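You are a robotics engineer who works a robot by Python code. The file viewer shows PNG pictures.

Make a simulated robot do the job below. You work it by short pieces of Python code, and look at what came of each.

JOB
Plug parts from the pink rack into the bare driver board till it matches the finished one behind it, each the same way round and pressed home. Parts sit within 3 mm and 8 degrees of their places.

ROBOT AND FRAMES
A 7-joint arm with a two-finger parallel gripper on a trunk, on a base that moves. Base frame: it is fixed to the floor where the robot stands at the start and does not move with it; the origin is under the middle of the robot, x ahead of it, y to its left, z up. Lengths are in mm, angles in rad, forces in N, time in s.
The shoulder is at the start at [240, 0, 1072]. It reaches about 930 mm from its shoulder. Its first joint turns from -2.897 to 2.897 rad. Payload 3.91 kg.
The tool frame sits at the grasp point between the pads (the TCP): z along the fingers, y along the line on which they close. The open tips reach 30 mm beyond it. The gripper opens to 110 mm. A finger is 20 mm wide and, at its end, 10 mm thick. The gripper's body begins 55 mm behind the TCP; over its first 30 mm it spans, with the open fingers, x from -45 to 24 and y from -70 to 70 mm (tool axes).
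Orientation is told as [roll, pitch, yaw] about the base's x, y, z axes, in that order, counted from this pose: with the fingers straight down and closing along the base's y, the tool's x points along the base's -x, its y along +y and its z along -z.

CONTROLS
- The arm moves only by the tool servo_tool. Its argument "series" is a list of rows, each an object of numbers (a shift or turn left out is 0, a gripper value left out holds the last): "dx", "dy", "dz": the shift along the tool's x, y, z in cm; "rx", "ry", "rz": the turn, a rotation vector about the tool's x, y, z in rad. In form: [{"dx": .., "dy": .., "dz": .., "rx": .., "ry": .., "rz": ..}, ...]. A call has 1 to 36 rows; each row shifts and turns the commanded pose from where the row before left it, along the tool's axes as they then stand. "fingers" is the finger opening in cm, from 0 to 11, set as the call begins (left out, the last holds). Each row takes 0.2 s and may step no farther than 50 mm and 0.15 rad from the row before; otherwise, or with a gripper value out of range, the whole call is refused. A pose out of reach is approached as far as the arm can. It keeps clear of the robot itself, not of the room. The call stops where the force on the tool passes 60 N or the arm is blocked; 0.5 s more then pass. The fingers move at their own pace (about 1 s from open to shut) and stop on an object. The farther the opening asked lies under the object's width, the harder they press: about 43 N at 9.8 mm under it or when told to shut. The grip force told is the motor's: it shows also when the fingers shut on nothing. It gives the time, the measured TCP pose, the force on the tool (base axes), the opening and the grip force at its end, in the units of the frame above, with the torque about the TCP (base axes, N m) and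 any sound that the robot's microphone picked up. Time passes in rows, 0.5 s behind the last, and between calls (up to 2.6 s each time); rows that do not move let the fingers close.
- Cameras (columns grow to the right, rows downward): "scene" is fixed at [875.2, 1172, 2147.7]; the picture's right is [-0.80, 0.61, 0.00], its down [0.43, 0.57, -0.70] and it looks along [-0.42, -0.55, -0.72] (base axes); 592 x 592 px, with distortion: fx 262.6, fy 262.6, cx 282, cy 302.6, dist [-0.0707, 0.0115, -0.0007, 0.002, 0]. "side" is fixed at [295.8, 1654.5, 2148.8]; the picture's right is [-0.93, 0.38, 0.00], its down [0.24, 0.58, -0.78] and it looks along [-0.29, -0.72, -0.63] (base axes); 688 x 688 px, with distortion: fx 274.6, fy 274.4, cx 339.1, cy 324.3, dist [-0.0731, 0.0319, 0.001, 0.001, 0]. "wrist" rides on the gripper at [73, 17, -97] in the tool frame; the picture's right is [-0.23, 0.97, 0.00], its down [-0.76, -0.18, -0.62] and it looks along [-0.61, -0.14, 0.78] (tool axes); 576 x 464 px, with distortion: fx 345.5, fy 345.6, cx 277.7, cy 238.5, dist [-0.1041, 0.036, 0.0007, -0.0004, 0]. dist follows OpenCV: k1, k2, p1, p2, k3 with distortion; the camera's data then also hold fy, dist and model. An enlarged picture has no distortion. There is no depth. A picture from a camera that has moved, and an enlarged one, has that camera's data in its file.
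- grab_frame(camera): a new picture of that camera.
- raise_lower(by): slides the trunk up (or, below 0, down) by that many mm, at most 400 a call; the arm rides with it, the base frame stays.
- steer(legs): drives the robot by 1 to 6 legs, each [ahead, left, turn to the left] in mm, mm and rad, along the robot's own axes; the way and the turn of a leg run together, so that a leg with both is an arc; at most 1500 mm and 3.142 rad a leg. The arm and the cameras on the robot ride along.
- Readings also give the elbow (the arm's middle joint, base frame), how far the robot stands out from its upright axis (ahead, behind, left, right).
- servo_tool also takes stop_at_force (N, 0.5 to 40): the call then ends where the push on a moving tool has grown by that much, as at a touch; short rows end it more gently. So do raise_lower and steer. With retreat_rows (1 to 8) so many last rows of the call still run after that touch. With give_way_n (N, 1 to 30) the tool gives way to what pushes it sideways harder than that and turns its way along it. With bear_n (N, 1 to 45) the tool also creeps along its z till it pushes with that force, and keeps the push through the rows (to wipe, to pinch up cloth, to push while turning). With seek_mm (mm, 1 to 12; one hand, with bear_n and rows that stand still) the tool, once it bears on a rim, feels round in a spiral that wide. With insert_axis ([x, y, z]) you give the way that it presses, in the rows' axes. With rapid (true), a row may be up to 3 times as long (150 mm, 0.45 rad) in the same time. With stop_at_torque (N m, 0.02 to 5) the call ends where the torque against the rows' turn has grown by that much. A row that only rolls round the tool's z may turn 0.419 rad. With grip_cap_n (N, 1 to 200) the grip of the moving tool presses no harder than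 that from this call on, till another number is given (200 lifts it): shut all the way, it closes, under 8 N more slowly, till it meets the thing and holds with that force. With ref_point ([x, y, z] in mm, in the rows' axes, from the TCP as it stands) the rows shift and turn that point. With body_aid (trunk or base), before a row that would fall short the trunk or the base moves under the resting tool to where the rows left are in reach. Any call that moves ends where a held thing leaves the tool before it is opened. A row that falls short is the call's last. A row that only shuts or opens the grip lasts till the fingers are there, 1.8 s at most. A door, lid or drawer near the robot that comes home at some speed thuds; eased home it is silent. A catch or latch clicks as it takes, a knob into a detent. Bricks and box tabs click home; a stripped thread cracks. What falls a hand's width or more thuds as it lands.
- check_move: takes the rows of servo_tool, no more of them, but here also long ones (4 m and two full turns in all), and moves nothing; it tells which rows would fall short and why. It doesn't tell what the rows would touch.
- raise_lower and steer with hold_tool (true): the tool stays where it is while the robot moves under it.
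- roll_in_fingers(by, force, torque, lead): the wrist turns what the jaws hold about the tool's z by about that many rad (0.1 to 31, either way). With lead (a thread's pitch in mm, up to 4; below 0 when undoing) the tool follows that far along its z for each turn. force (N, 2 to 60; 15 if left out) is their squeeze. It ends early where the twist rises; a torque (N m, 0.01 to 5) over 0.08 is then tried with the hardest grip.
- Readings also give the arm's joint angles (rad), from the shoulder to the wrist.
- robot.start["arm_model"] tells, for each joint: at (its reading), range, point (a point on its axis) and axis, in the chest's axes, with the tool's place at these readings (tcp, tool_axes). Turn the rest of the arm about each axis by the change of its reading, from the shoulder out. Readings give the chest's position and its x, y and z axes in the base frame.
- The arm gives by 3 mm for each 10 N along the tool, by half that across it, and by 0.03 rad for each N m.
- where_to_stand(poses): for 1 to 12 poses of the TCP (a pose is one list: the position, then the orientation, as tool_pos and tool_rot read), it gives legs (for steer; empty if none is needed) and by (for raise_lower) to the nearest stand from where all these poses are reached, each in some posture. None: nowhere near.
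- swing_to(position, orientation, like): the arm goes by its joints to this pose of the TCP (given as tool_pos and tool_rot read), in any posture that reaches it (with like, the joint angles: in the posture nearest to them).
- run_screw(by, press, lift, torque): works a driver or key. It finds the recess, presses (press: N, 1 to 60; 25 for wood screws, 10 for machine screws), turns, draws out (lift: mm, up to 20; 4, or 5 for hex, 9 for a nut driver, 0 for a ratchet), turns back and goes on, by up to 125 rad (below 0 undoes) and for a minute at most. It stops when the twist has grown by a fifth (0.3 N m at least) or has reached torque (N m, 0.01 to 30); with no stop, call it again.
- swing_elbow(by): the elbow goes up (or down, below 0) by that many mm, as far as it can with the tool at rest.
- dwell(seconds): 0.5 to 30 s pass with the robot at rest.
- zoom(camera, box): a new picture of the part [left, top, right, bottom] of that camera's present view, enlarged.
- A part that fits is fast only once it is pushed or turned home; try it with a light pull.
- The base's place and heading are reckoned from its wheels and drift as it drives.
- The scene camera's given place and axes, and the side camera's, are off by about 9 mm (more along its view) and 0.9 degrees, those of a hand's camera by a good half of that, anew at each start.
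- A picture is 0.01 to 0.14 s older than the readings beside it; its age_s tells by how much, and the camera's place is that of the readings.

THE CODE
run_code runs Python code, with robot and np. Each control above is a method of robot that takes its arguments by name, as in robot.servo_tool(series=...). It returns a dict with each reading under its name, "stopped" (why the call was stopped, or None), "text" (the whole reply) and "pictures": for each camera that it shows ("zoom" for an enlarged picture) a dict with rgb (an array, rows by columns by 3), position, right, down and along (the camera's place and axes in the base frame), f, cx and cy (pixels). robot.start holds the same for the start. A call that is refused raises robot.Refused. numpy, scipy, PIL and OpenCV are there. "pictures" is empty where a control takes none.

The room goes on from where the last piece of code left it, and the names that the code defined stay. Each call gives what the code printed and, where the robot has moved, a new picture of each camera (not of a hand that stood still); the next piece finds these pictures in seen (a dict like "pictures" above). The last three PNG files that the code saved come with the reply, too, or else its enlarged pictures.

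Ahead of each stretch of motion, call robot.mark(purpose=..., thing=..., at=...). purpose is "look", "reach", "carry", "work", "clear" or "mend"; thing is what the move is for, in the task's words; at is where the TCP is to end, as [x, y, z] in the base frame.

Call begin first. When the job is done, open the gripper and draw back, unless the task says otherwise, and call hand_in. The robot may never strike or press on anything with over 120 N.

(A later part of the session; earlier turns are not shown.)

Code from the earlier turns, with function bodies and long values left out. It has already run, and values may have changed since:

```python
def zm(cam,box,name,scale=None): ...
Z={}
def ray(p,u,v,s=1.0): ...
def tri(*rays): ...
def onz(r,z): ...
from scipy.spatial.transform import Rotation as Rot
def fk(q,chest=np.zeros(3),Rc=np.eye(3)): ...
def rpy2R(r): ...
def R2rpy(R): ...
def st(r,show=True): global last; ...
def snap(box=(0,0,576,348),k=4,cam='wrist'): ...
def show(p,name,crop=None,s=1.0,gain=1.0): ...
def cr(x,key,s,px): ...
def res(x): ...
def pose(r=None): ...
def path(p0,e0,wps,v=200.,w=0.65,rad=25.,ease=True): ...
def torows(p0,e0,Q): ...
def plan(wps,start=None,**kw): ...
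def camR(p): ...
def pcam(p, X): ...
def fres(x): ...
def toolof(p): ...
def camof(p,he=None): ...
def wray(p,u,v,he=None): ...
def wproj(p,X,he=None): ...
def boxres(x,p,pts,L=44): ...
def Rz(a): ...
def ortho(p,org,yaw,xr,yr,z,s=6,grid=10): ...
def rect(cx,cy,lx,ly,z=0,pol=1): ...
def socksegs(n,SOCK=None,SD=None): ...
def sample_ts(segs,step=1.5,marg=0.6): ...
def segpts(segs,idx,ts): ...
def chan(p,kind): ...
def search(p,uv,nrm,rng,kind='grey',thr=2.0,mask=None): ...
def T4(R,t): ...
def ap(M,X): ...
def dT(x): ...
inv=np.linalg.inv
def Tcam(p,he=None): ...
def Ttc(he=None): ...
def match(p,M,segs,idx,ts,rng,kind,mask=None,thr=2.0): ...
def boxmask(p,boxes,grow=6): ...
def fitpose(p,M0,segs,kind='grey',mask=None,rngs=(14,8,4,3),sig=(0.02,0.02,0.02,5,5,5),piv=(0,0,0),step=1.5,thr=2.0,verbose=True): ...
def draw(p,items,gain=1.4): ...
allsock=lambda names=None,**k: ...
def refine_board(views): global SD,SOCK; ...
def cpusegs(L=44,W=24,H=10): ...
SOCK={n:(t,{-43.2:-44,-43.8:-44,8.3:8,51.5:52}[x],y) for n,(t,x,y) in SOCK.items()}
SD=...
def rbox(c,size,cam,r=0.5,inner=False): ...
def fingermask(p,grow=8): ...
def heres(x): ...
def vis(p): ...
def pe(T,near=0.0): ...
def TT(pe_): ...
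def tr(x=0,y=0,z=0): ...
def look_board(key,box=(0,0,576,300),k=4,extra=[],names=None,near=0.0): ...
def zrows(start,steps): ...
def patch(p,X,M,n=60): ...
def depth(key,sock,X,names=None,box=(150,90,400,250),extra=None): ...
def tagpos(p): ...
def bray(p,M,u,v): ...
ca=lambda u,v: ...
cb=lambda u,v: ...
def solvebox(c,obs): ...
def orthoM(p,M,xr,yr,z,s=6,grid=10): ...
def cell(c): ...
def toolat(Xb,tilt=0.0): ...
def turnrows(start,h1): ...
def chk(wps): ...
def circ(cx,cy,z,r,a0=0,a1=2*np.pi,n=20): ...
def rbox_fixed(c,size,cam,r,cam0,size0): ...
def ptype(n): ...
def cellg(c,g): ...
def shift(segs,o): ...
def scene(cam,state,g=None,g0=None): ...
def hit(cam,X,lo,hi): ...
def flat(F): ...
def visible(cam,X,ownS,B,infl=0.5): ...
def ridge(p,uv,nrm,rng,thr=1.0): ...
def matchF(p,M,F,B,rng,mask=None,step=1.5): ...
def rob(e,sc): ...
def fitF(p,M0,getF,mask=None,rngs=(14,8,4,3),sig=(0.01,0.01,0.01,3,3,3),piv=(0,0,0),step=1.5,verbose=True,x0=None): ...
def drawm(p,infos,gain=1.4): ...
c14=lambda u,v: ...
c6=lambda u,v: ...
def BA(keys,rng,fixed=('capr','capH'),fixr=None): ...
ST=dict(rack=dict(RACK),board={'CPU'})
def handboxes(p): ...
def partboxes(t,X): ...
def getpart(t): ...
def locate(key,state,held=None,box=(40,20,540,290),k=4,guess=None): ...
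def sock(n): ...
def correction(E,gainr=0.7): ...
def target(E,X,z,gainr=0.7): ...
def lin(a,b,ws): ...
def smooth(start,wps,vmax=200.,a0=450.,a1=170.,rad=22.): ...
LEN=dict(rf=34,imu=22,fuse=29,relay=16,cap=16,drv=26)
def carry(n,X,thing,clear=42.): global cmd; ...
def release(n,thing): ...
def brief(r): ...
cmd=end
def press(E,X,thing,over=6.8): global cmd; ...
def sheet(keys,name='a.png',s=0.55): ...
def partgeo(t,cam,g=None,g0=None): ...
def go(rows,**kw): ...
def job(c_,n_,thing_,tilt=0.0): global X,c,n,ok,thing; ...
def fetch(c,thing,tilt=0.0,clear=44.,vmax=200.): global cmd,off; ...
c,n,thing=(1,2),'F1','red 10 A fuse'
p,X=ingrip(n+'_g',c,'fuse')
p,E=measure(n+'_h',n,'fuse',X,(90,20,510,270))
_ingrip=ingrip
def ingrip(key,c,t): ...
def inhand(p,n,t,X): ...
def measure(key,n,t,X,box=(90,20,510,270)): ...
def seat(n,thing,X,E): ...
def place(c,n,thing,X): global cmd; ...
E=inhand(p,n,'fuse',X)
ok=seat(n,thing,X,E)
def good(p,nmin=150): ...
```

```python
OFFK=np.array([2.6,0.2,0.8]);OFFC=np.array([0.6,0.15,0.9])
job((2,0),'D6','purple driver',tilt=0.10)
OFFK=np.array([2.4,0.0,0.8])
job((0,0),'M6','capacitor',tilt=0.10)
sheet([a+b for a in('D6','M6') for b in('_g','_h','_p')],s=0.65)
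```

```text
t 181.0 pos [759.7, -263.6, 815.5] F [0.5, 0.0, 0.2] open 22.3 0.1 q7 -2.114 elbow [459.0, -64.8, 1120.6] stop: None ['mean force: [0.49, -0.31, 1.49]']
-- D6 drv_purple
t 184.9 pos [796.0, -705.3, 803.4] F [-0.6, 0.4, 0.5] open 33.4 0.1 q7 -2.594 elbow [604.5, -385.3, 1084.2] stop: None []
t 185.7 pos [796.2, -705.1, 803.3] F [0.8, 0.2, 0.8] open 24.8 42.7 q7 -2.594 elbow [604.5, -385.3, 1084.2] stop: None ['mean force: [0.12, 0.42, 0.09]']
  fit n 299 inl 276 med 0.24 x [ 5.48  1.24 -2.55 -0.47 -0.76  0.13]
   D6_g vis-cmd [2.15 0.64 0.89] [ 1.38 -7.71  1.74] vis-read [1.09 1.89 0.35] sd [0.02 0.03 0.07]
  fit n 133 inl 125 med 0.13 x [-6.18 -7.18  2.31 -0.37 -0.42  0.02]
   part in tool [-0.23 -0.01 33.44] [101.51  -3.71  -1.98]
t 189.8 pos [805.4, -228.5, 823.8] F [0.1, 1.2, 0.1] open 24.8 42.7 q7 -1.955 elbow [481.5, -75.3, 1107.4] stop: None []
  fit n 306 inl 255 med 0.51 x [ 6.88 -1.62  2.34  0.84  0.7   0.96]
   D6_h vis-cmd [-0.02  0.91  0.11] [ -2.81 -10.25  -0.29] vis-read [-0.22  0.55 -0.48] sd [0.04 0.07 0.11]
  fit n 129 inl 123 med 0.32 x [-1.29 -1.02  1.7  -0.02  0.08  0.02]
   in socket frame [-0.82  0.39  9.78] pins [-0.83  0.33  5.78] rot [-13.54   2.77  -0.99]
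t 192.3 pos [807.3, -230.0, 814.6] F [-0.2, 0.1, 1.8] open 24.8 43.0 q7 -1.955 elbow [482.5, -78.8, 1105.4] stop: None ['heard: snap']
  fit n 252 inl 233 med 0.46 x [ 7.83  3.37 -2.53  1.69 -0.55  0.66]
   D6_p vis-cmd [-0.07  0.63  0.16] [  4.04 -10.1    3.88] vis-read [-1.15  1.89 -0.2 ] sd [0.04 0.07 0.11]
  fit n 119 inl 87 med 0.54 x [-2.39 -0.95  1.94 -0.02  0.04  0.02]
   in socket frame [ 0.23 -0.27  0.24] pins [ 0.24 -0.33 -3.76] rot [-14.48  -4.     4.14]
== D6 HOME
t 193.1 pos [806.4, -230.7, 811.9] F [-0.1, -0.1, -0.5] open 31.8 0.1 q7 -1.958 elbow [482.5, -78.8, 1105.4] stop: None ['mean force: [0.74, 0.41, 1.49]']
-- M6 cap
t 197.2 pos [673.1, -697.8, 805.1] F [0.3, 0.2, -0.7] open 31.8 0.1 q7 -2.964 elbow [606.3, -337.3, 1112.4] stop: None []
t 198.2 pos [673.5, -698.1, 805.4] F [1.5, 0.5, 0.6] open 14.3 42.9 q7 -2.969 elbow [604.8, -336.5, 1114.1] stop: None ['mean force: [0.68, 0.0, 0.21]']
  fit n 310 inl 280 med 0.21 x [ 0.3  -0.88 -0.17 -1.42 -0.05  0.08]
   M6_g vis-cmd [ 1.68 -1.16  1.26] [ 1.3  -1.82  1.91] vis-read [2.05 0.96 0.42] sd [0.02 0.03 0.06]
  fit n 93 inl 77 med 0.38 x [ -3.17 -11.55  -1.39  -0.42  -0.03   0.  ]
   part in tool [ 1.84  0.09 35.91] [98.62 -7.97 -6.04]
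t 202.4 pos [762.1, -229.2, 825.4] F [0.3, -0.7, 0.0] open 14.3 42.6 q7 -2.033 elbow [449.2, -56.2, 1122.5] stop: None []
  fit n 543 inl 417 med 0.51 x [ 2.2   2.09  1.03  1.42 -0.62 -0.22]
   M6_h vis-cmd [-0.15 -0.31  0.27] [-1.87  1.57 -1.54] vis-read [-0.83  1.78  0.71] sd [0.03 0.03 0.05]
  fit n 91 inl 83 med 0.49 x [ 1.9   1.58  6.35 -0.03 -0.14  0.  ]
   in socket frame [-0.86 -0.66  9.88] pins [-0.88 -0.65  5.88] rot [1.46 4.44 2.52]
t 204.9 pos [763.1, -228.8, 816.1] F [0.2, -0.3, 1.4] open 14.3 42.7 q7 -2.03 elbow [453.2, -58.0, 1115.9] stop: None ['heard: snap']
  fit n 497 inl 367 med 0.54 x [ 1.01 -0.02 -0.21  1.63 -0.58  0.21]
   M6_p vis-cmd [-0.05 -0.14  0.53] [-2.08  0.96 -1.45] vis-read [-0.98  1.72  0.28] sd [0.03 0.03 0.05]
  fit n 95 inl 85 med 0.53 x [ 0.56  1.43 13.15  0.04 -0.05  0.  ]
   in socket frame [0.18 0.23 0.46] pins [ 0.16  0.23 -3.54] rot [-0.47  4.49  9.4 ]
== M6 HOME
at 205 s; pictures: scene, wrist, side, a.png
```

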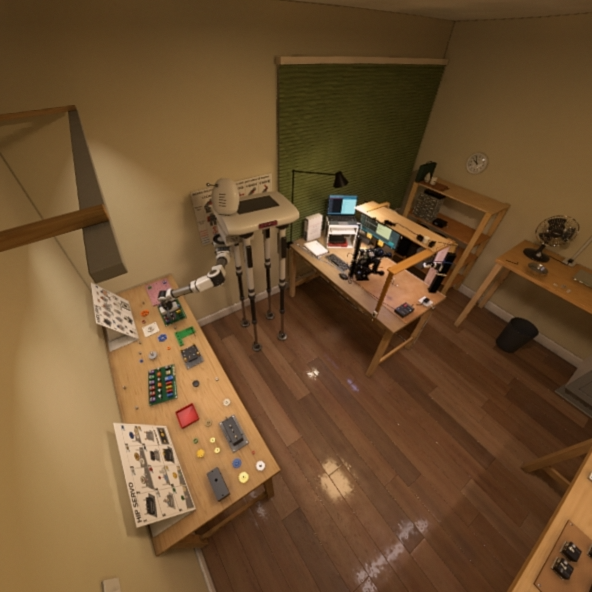

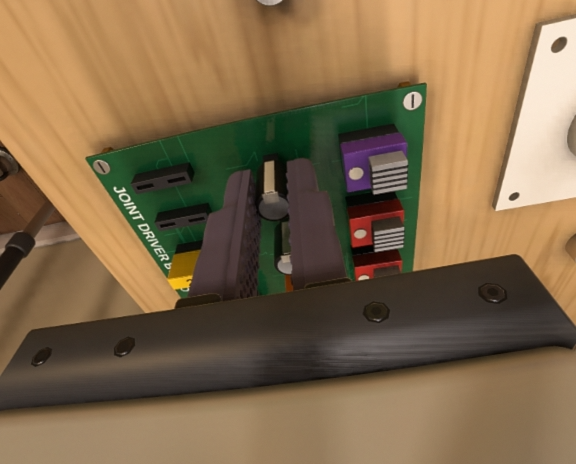

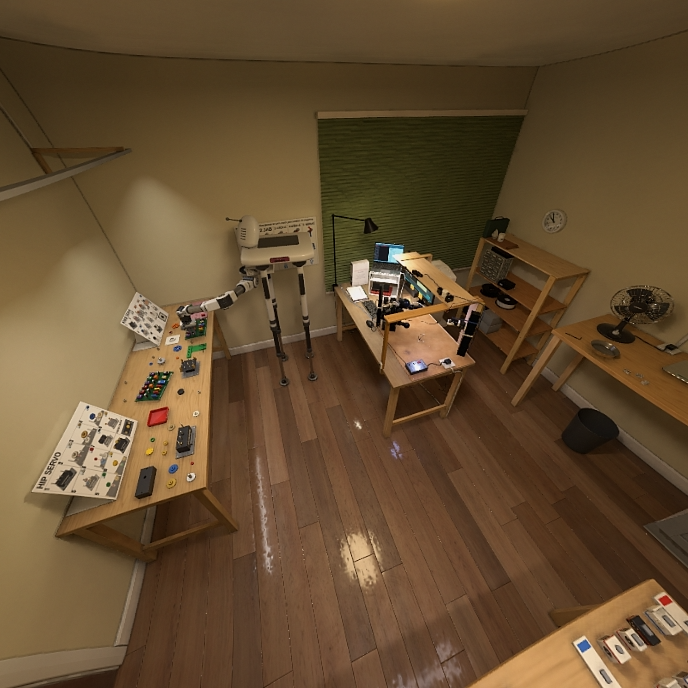

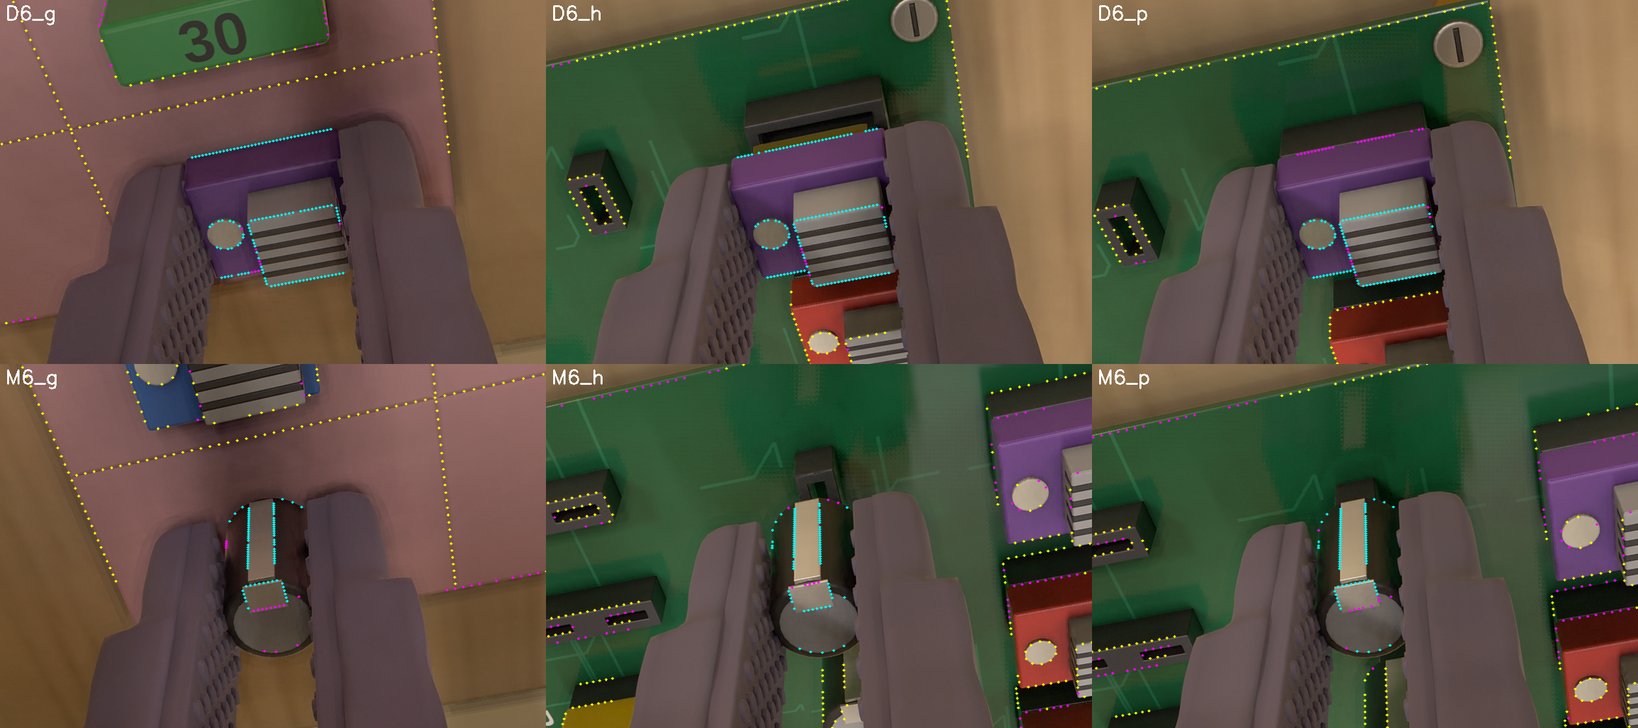

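```python
_partboxes=partboxes
def partboxes(t,X):
    if t!='fuse': return _partboxes(t,X)
    M=inv(Ttc())@X;return [(M,(-15,-4.6,-0.2),(15,4.6,19.5)),(M,(-12.5,-0.9,-7),(12.5,0.9,0))]
OFFK=np.array([1.7,-0.4,-0.1]);OFFC=np.array([0.3,-0.1,0.5])
job((0,6),'F3','red 10 A fuse')
assert ok
release(n,thing)
c,n,thing=(0,4),'F4','blue 15 A fuse';ok=False
r=fetch(c,thing,0,40)
p,X=ingrip(n+'_g',c,'fuse');assert good(p)
ST['rack'].pop(c);r=carry(n,X,thing)
p,E=measure(n+'_h',n,'fuse',X)
def noedge(cam):
    F,B=scene(cam,p['S']);return [f for f in F if f[2]!='pcb'],B
M2_,I2=fitF(p,p['MB'],noedge,p['m'],rngs=(4,3),sig=(0.003,0.003,0.003,1,1,1),piv=(-44,98,0));print('without the board outline',(inv(M2_@tr(*sock(n)))@p['MP'])[:3,3])
sheet(['F3_g','F3_h','F3_p','F4_g','F4_h'],s=0.65)
```

```text
t 206.1 pos [763.4, -229.0, 814.4] F [-0.1, -0.3, 0.4] open 22.3 0.2 q7 -2.03 elbow [452.9, -55.6, 1116.8] stop: None ['mean force: [0.01, 0.01, 0.96]']
-- F3 fuse10
t 209.2 pos [692.0, -471.6, 804.4] F [0.3, -0.4, 0.3] open 36.4 0.0 q7 -2.745 elbow [546.0, -163.8, 1139.5] stop: None []
t 209.9 pos [691.9, -471.6, 804.5] F [0.1, -0.6, 0.1] open 27.8 42.7 q7 -2.745 elbow [546.0, -163.8, 1139.5] stop: None ['mean force: [-0.2, -0.1, 0.06]']
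  fit n 456 inl 356 med 0.31 x [-0.21 -1.08 -1.15  0.65  0.9  -1.18]
   F3_g vis-cmd [ 1.14 -0.94  1.24] [ 0.16 -3.08 -2.37] vis-read [-0.07  0.14  1.68] sd [0.04 0.04 0.09]
  fit n 84 inl 73 med 0.08 x [-2.6   2.31  1.26 -0.54 -0.11  0.01]
   part in tool [ 0.57 -0.09 35.83] [0.48 4.47 1.63]
t 212.9 pos [708.0, -244.3, 826.6] F [0.0, -0.4, -0.2] open 27.8 42.6 q7 -2.217 elbow [429.2, -47.4, 1147.6] stop: None []
  fit n 622 inl 487 med 0.55 x [-0.78  0.83  0.39  1.2  -0.35  0.84]
   F3_h vis-cmd [-0.75  0.03  0.1 ] [ 0.58 -1.04  2.26] vis-read [-0.6   1.41 -0.35] sd [0.02 0.02 0.05]
  fit n 61 inl 44 med 0.14 x [ 0.82 -0.22 -1.87 -0.    0.09  0.01]
   in socket frame [-1.08  0.04 10.11] pins [-1.08  0.03  6.11] rot [-2.22  0.21 -1.6 ]
t 215.4 pos [710.4, -243.7, 816.4] F [0.1, 0.1, 2.5] open 27.8 42.9 q7 -2.218 elbow [431.9, -47.7, 1145.0] stop: None ['heard: snap']
  fit n 501 inl 387 med 0.58 x [-0.49 -1.1   0.    1.82  0.49  0.56]
   F3_p vis-cmd [-0.51 -0.01  0.26] [-0.78 -1.54  1.44] vis-read [-1.22  0.62 -0.05] sd [0.02 0.03 0.04]
  fit n 66 inl 45 med 0.11 x [ 0.65 -0.38 -1.8  -0.    0.14  0.  ]
   in socket frame [0.2  0.02 0.35] pins [ 0.19  0.01 -3.65] rot [-2.89  1.4  -2.36]
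== F3 HOME
t 216.4 pos [708.8, -244.7, 814.3] F [1.2, -0.2, -0.7] open 34.5 0.0 q7 -2.218 elbow [431.9, -47.7, 1145.0] stop: None ['mean force: [0.13, -0.19, 0.85]']
t 219.5 pos [684.8, -548.7, 804.9] F [-0.4, -0.7, 0.6] open 36.0 0.0 q7 -2.862 elbow [580.4, -225.4, 1134.8] stop: None []
t 220.3 pos [684.9, -548.7, 804.8] F [0.5, 0.0, 0.5] open 27.7 43.4 q7 -2.862 elbow [580.4, -225.4, 1134.8] stop: None ['mean force: [-0.09, 0.1, 0.42]']
  fit n 419 inl 386 med 0.09 x [-0.2  -0.99 -0.41 -0.91 -0.28  0.74]
   F4_g vis-cmd [ 0.99 -1.39  0.03] [ 0.76 -0.64 -2.26] vis-read [ 1.55  1.21 -0.24] sd [0.02 0.02 0.05]
  fit n 82 inl 68 med 0.24 x [12.48 -7.14 -2.41 -0.51 -0.22  0.02]
   part in tool [ 0.84  0.03 34.61] [13.13 -4.38 -2.17]
t 223.8 pos [710.6, -220.1, 824.3] F [-0.9, 0.3, -0.2] open 27.7 42.3 q7 -2.138 elbow [419.0, -42.5, 1143.8] stop: None []
  fit n 476 inl 346 med 0.5 x [ 2.82  3.35 -0.63  1.48  1.07  1.37]
   F4_h vis-cmd [-1.24 -1.64 -0.18] [-2.95 -2.89 -0.2 ] vis-read [-1.04  0.12 -0.87] sd [0.03 0.05 0.09]
  fit n 86 inl 86 med 0.42 x [ 2.67 -0.16 -0.12 -0.    0.09  0.03]
   in socket frame [-1.57 -1.72  9.85] pins [-1.58 -1.73  5.85] rot [-2.22  3.78 -2.39]
  fit n 398 inl 307 med 0.68 x [-0.44 -0.86  0.17  0.2  -0.57 -0.61]
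without the board outline [-1.76 -1.16 10.46]
at 224 s; pictures: scene, wrist, side, a.png
```

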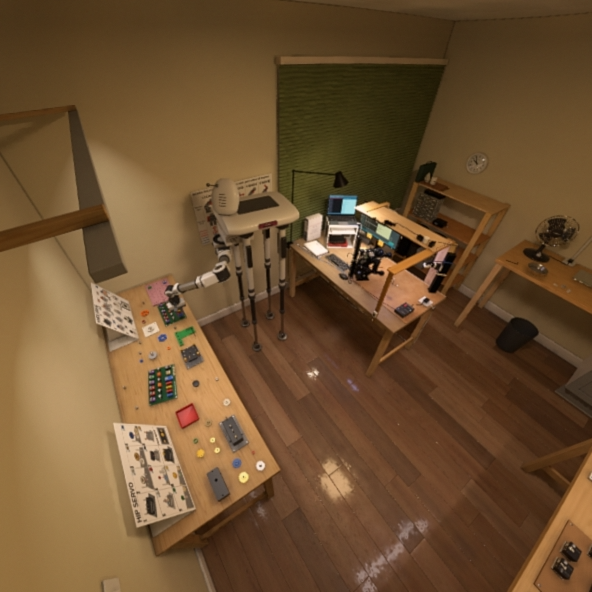

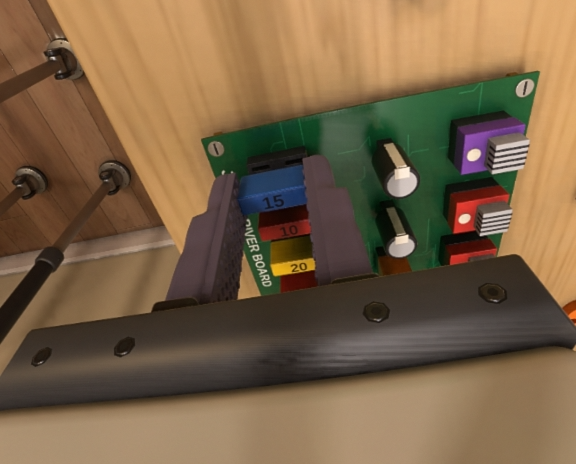

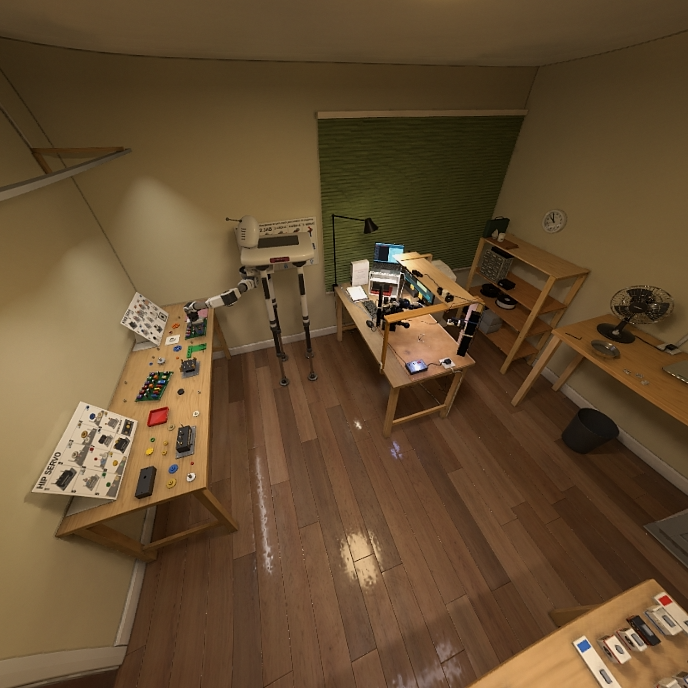

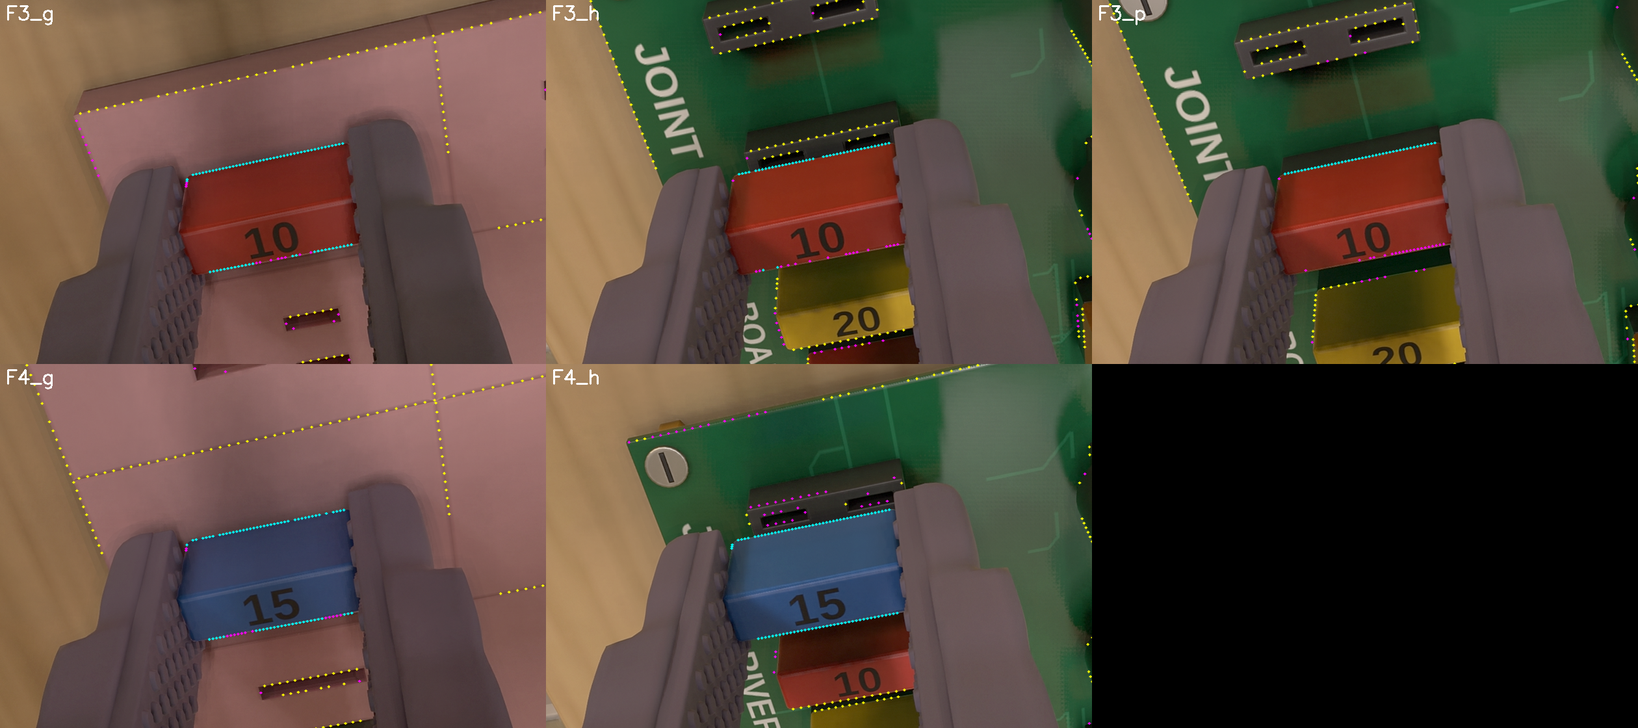

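```python
def refit(p,n):
    def f(cam):
        F,B=scene(cam,p['S']);t,x,y=SOCK[n];a,b=SD[t][:2]
        return [g for g in F if g[2]!='pcb']+[g for g in F if g[2]==n]*2+[(rect(x,y,a,b,-8),'rgb','foot')]*2,B
    p['MB'],p['I']=fitF(p,p['MB'],f,p['m'],rngs=(8,5,3,3),sig=(0.004,0.004,0.004,1,1,1),piv=(-44,98,0))
    e=p['I']['e'][[o==n for o in p['I']['m']['own']]];print('   socket residual',len(e),np.median(abs(e)).round(2))
    E=inv(p['MB']@tr(*sock(n)))@p['MP'];print('   refit',E[:3,3],Rot.from_matrix(E[:3,:3]).as_rotvec()*1e3);return E
E=refit(p,n)
tg=target(E,X,8.0,0);go(torows(cmd[0],cmd[1],lin(cmd,tg,[.4,.75,1,1])));cmd=tg
p,E=measure(n+'_h2',n,'fuse',X);E=refit(p,n)
sheet(['F4_h','F4_h2'],s=0.75)
```

```text
fit n 490 inl 416 med 0.53 x [ 0.4  -1.74  1.07  0.28 -0.82 -0.9 ]
   socket residual 102 0.31
   refit [-1.83 -0.89 10.75] [-2.61  5.51 -3.45]
t 224.7 pos [712.8, -218.4, 821.5] F [0.5, -0.1, 0.5] open 27.7 42.9 q7 -2.131 elbow [417.6, -41.3, 1140.2] stop: None []
  fit n 455 inl 352 med 0.45 x [ 4.71  3.03 -4.08  1.42  1.25  0.43]
   F4_h2 vis-cmd [-0.74 -1.35  0.01] [-3.11 -5.96 -0.97] vis-read [-0.98 -0.01  0.07] sd [0.03 0.05 0.09]
  fit n 84 inl 84 med 0.4 x [ 2.63 -0.13  0.03 -0.    0.08  0.03]
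   in socket frame [ 0.76 -0.61  7.29] pins [ 0.74 -0.63  3.29] rot [-5.33  3.97 -3.01]
  fit n 446 inl 365 med 0.51 x [ 0.71 -1.14  0.37  0.31 -0.81 -0.87]
   socket residual 57 0.38
   refit [0.46 0.2  8.15] [-6.04  5.11 -3.38]
at 225 s; pictures: scene, wrist, side, a.png
```

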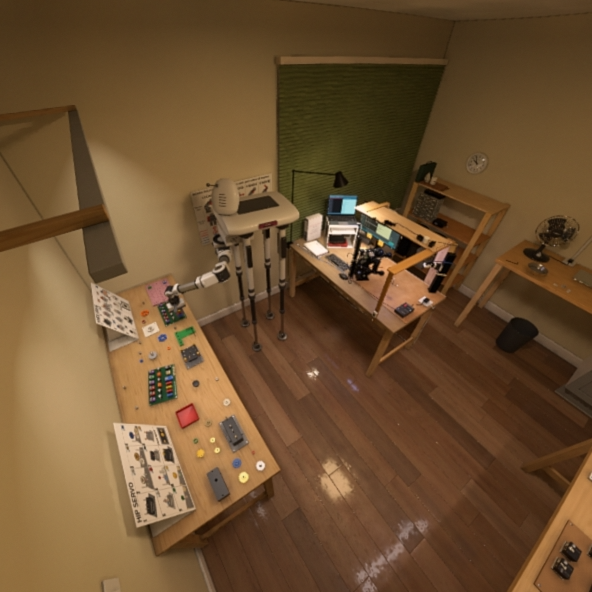

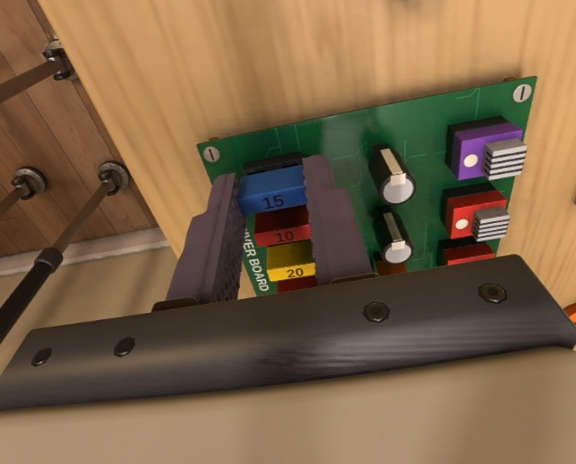

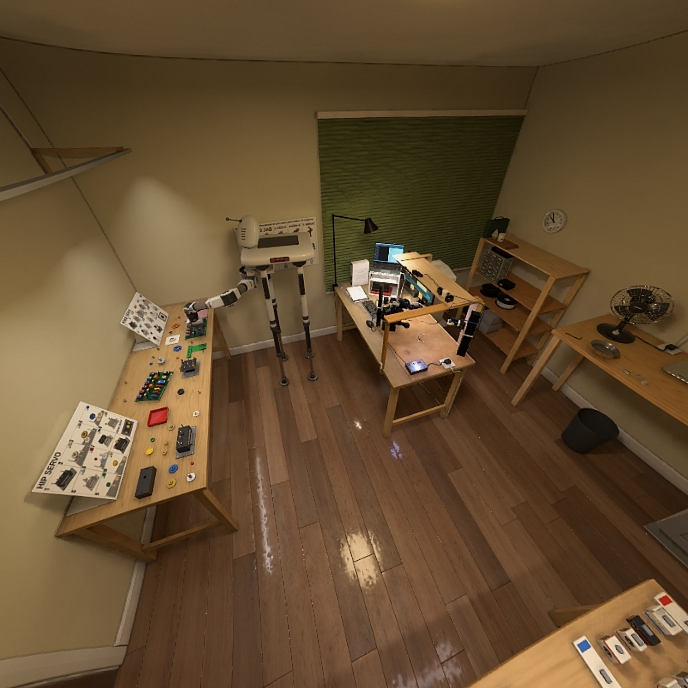

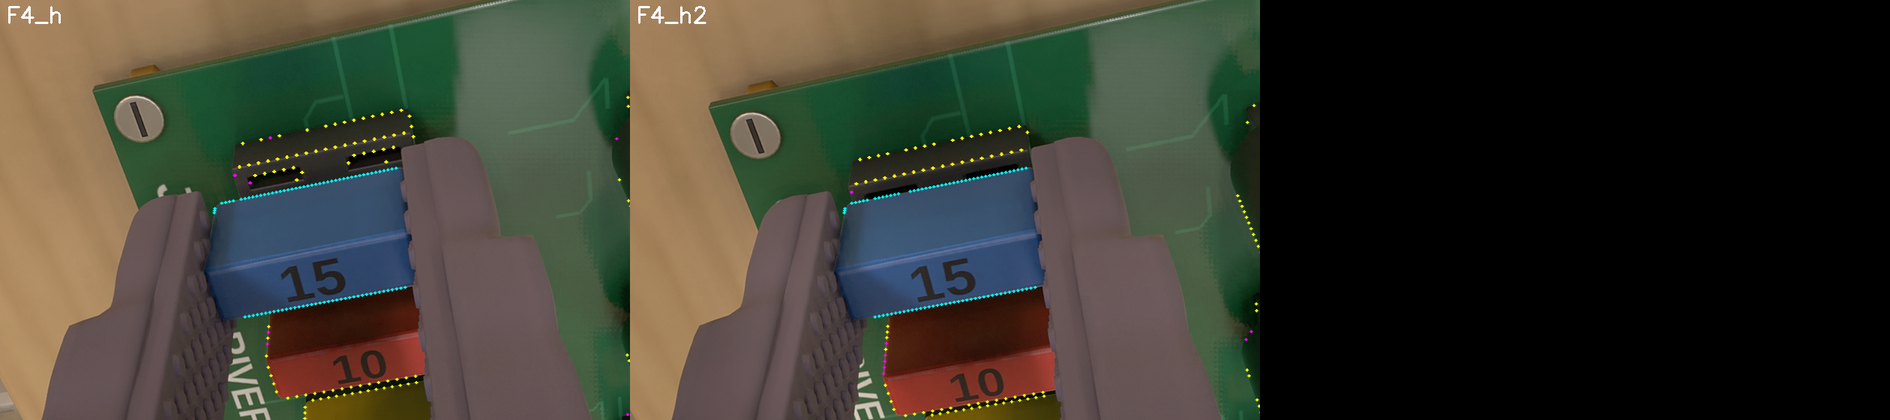

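```python
r=press(E,X,thing);p,E=measure(n+'_p',n,'fuse',X);E=refit(p,n)
ok='snap' in r['text'] and r['stopped'] is None and E[2,3]<1.1;print(ok)
sheet(['F4_h2','F4_p'],s=0.75)
```

```text
t 226.7 pos [711.5, -217.9, 814.0] F [-1.2, -0.7, 1.4] open 27.7 43.4 q7 -2.136 elbow [420.4, -39.9, 1140.2] stop: None ['heard: snap']
  fit n 388 inl 334 med 0.45 x [-2.16  0.6  -4.22  1.95  0.37 -0.4 ]
   F4_p vis-cmd [-0.94 -0.85  0.98] [-3.9   2.16  0.43] vis-read [-1.4   0.69  0.9 ] sd [0.03 0.04 0.07]
  fit n 85 inl 85 med 0.39 x [ 2.57 -0.08  0.42 -0.01  0.07  0.03]
   in socket frame [ 0.06 -0.04  0.31] pins [ 0.04 -0.03 -3.69] rot [ 2.73  4.82 -1.22]
  fit n 341 inl 302 med 0.49 x [-1.65  0.36  0.08  0.07 -0.14 -0.21]
numpy/_core/fromnumeric.py:3860: RuntimeWarning: Mean of empty slice.
  return _methods._mean(a, axis=axis, dtype=dtype,
numpy/_core/_methods.py:144: RuntimeWarning: invalid value encountered in scalar divide
  ret = ret.dtype.type(ret / rcount)
   socket residual 0 nan
   refit [-0.01  0.1   0.52] [ 4.38  4.46 -1.29]
True
at 227 s; pictures: scene, wrist, side, a.png
```

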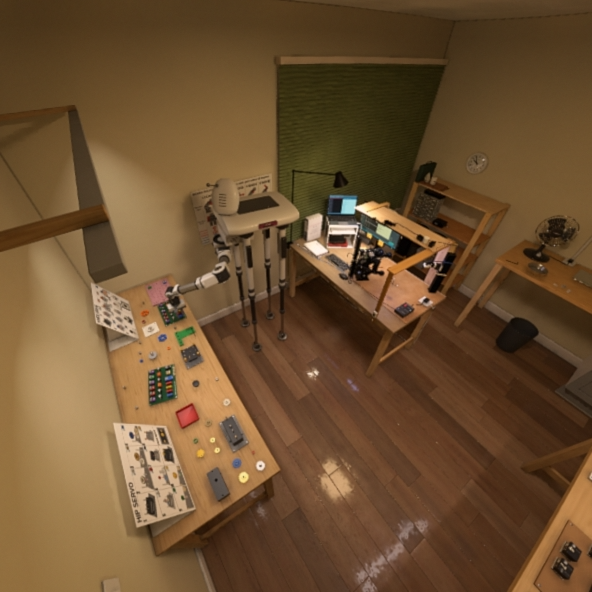

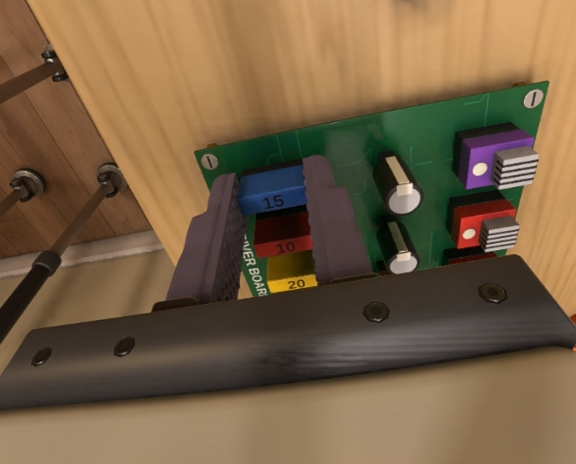

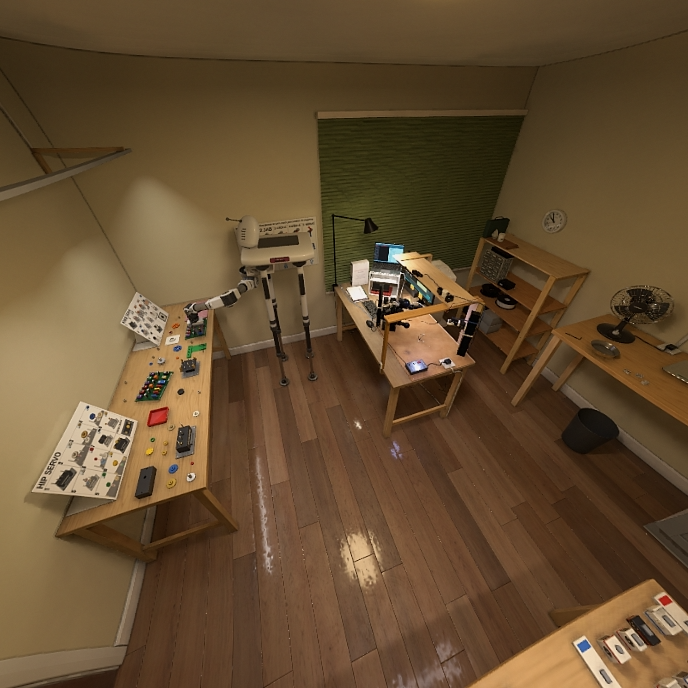

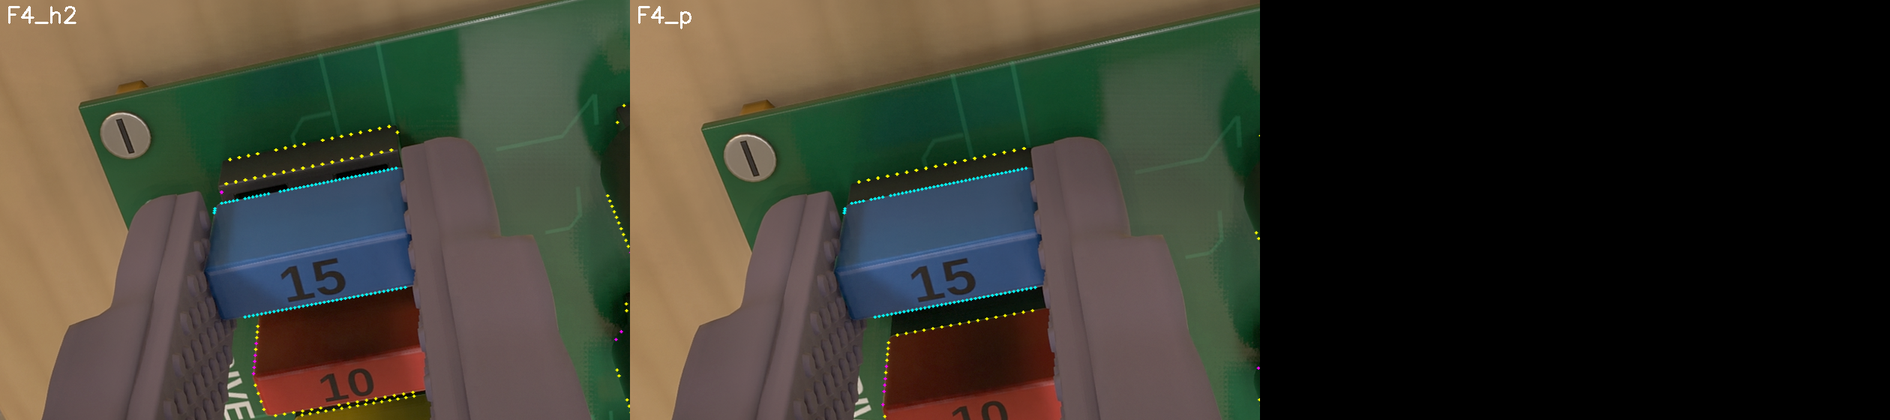

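```python
release(n,thing)
robot.mark(purpose='clear',thing='driver board',at=[735,-245,975])
a=(cmd[0]+[0,0,55],cmd[1]);r=go(torows(cmd[0],cmd[1],lin(cmd,a,[0.2,0.58,1.0])));cmd=a
b=(np.array([735,-245,975.]),cmd[1]);r=go(torows(cmd[0],cmd[1],lin(cmd,b,[0.25,0.52,0.76,0.92,1.0,1.0])),fingers=11);cmd=b
p=locate('final',ST,None,box=(130,0,450,310),k=5)
show(p,'a.png',gain=1.4)
res_={}
for s_,(t,x,y) in SOCK.items():
    def gf(cam,s_=s_,t=t,x=x,y=y):
        F,B=scene(cam+[x,y,0.4],ST);o=np.array([x,y,0.4]);f,b=partgeo(t,cam)
        return [(sg,'rgb',(s_+'p',k)) for sg,k in f],[(w,lo-o,hi-o) for w,lo,hi in B]
    M,I=fitF(p,p['MB']@tr(x,y,0.4),gf,p['m'],rngs=(8,4,3),sig=(0.02,0.02,0.05,0.4,0.4,1.5),step=0.8,verbose=False)
    print(s_,t,'n',I['n'],I['inl'],'pos',I['x'][3:]+[0,0,0.4],'deg',np.degrees(I['x'][:3]))
Z['s_end']=zm('scene',[140,270,205,335],'b.png',1.6)
Z['s_end2']=zm('scene',[100,265,260,425],'c.png',1.6)
```

```text
t 227.5 pos [711.4, -217.8, 814.0] F [0.6, -0.4, -1.0] open 34.5 0.0 q7 -2.136 elbow [422.2, -40.8, 1138.4] stop: None ['mean force: [0.08, 0.01, 0.92]']
t 228.6 pos [710.1, -219.4, 868.9] F [-0.7, -1.1, -1.0] open 34.5 0.1 q7 -2.117 elbow [407.2, -44.3, 1170.0] stop: None []
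t 230.1 pos [735.2, -246.8, 975.5] F [-0.1, 0.5, 0.9] open 110.1 0.1 q7 -2.122 elbow [425.9, -62.2, 1194.8] stop: None []
  fit n 2381 inl 2110 med 0.36 x [-1.79 -0.19 -0.64  1.56  0.5  -0.09]
   final vis-cmd [-0.43 -1.67  1.53] [-3.04  2.94 -1.77] vis-read [-0.99  0.55  0.59] sd [0.06 0.03 0.06]
RF rf n 176 158 pos [-0.01 -0.39 -0.07] deg [0.3  0.56 0.03]
IMU imu n 158 158 pos [0.05 0.08 0.63] deg [-0.05 -0.23 -0.21]
CPU cpu n 208 205 pos [ 0.17 -0.12  0.62] deg [0.72 0.11 0.11]
F1 fuse n 110 106 pos [0.24 0.33 1.19] deg [ 1.28 -0.68  0.14]
F2 fuse n 118 117 pos [0.42 0.36 1.46] deg [0.53 0.02 0.12]
F3 fuse n 115 114 pos [0.36 0.33 1.69] deg [ 1.03 -0.54  0.08]
F4 fuse n 113 112 pos [0.43 0.28 1.64] deg [ 0.84 -0.47  0.03]
M1 cap n 132 132 pos [-0.01  0.02  0.04] deg [ 0.16 -0.07 -0.08]
D1 drv n 144 113 pos [0.14 0.33 0.66] deg [0.28 0.24 0.24]
M2 relay n 111 111 pos [-0.01  0.26  0.84] deg [ 0.25  1.2  -0.9 ]
D2 drv n 145 117 pos [-0.13  0.21  0.72] deg [0.22 0.23 0.03]
M3 cap n 130 129 pos [-0.04 -0.04  0.48] deg [ 0.26  0.02 -0.08]
D3 drv n 138 122 pos [-0.24  0.38  0.52] deg [1.16 0.28 0.37]
M4 relay n 102 74 pos [0.02 0.46 1.65] deg [ 0.42 -0.2  -0.  ]
D4 drv n 143 132 pos [0.05 0.4  0.58] deg [ 1.79  0.4  -0.15]
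M5 cap n 120 119 pos [-0.06 -0.    0.61] deg [ 0.35 -0.14  0.11]
D5 drv n 151 149 pos [-0.21  0.28  0.85] deg [0.75 0.33 0.19]
M6 cap n 125 121 pos [-0.05  0.2   0.87] deg [ 0.06  0.09 -0.15]
D6 drv n 162 149 pos [ 0.18 -0.03 -0.29] deg [0.65 0.49 0.22]
at 230 s; pictures: scene, wrist, side, a.png, b.png, c.png
```

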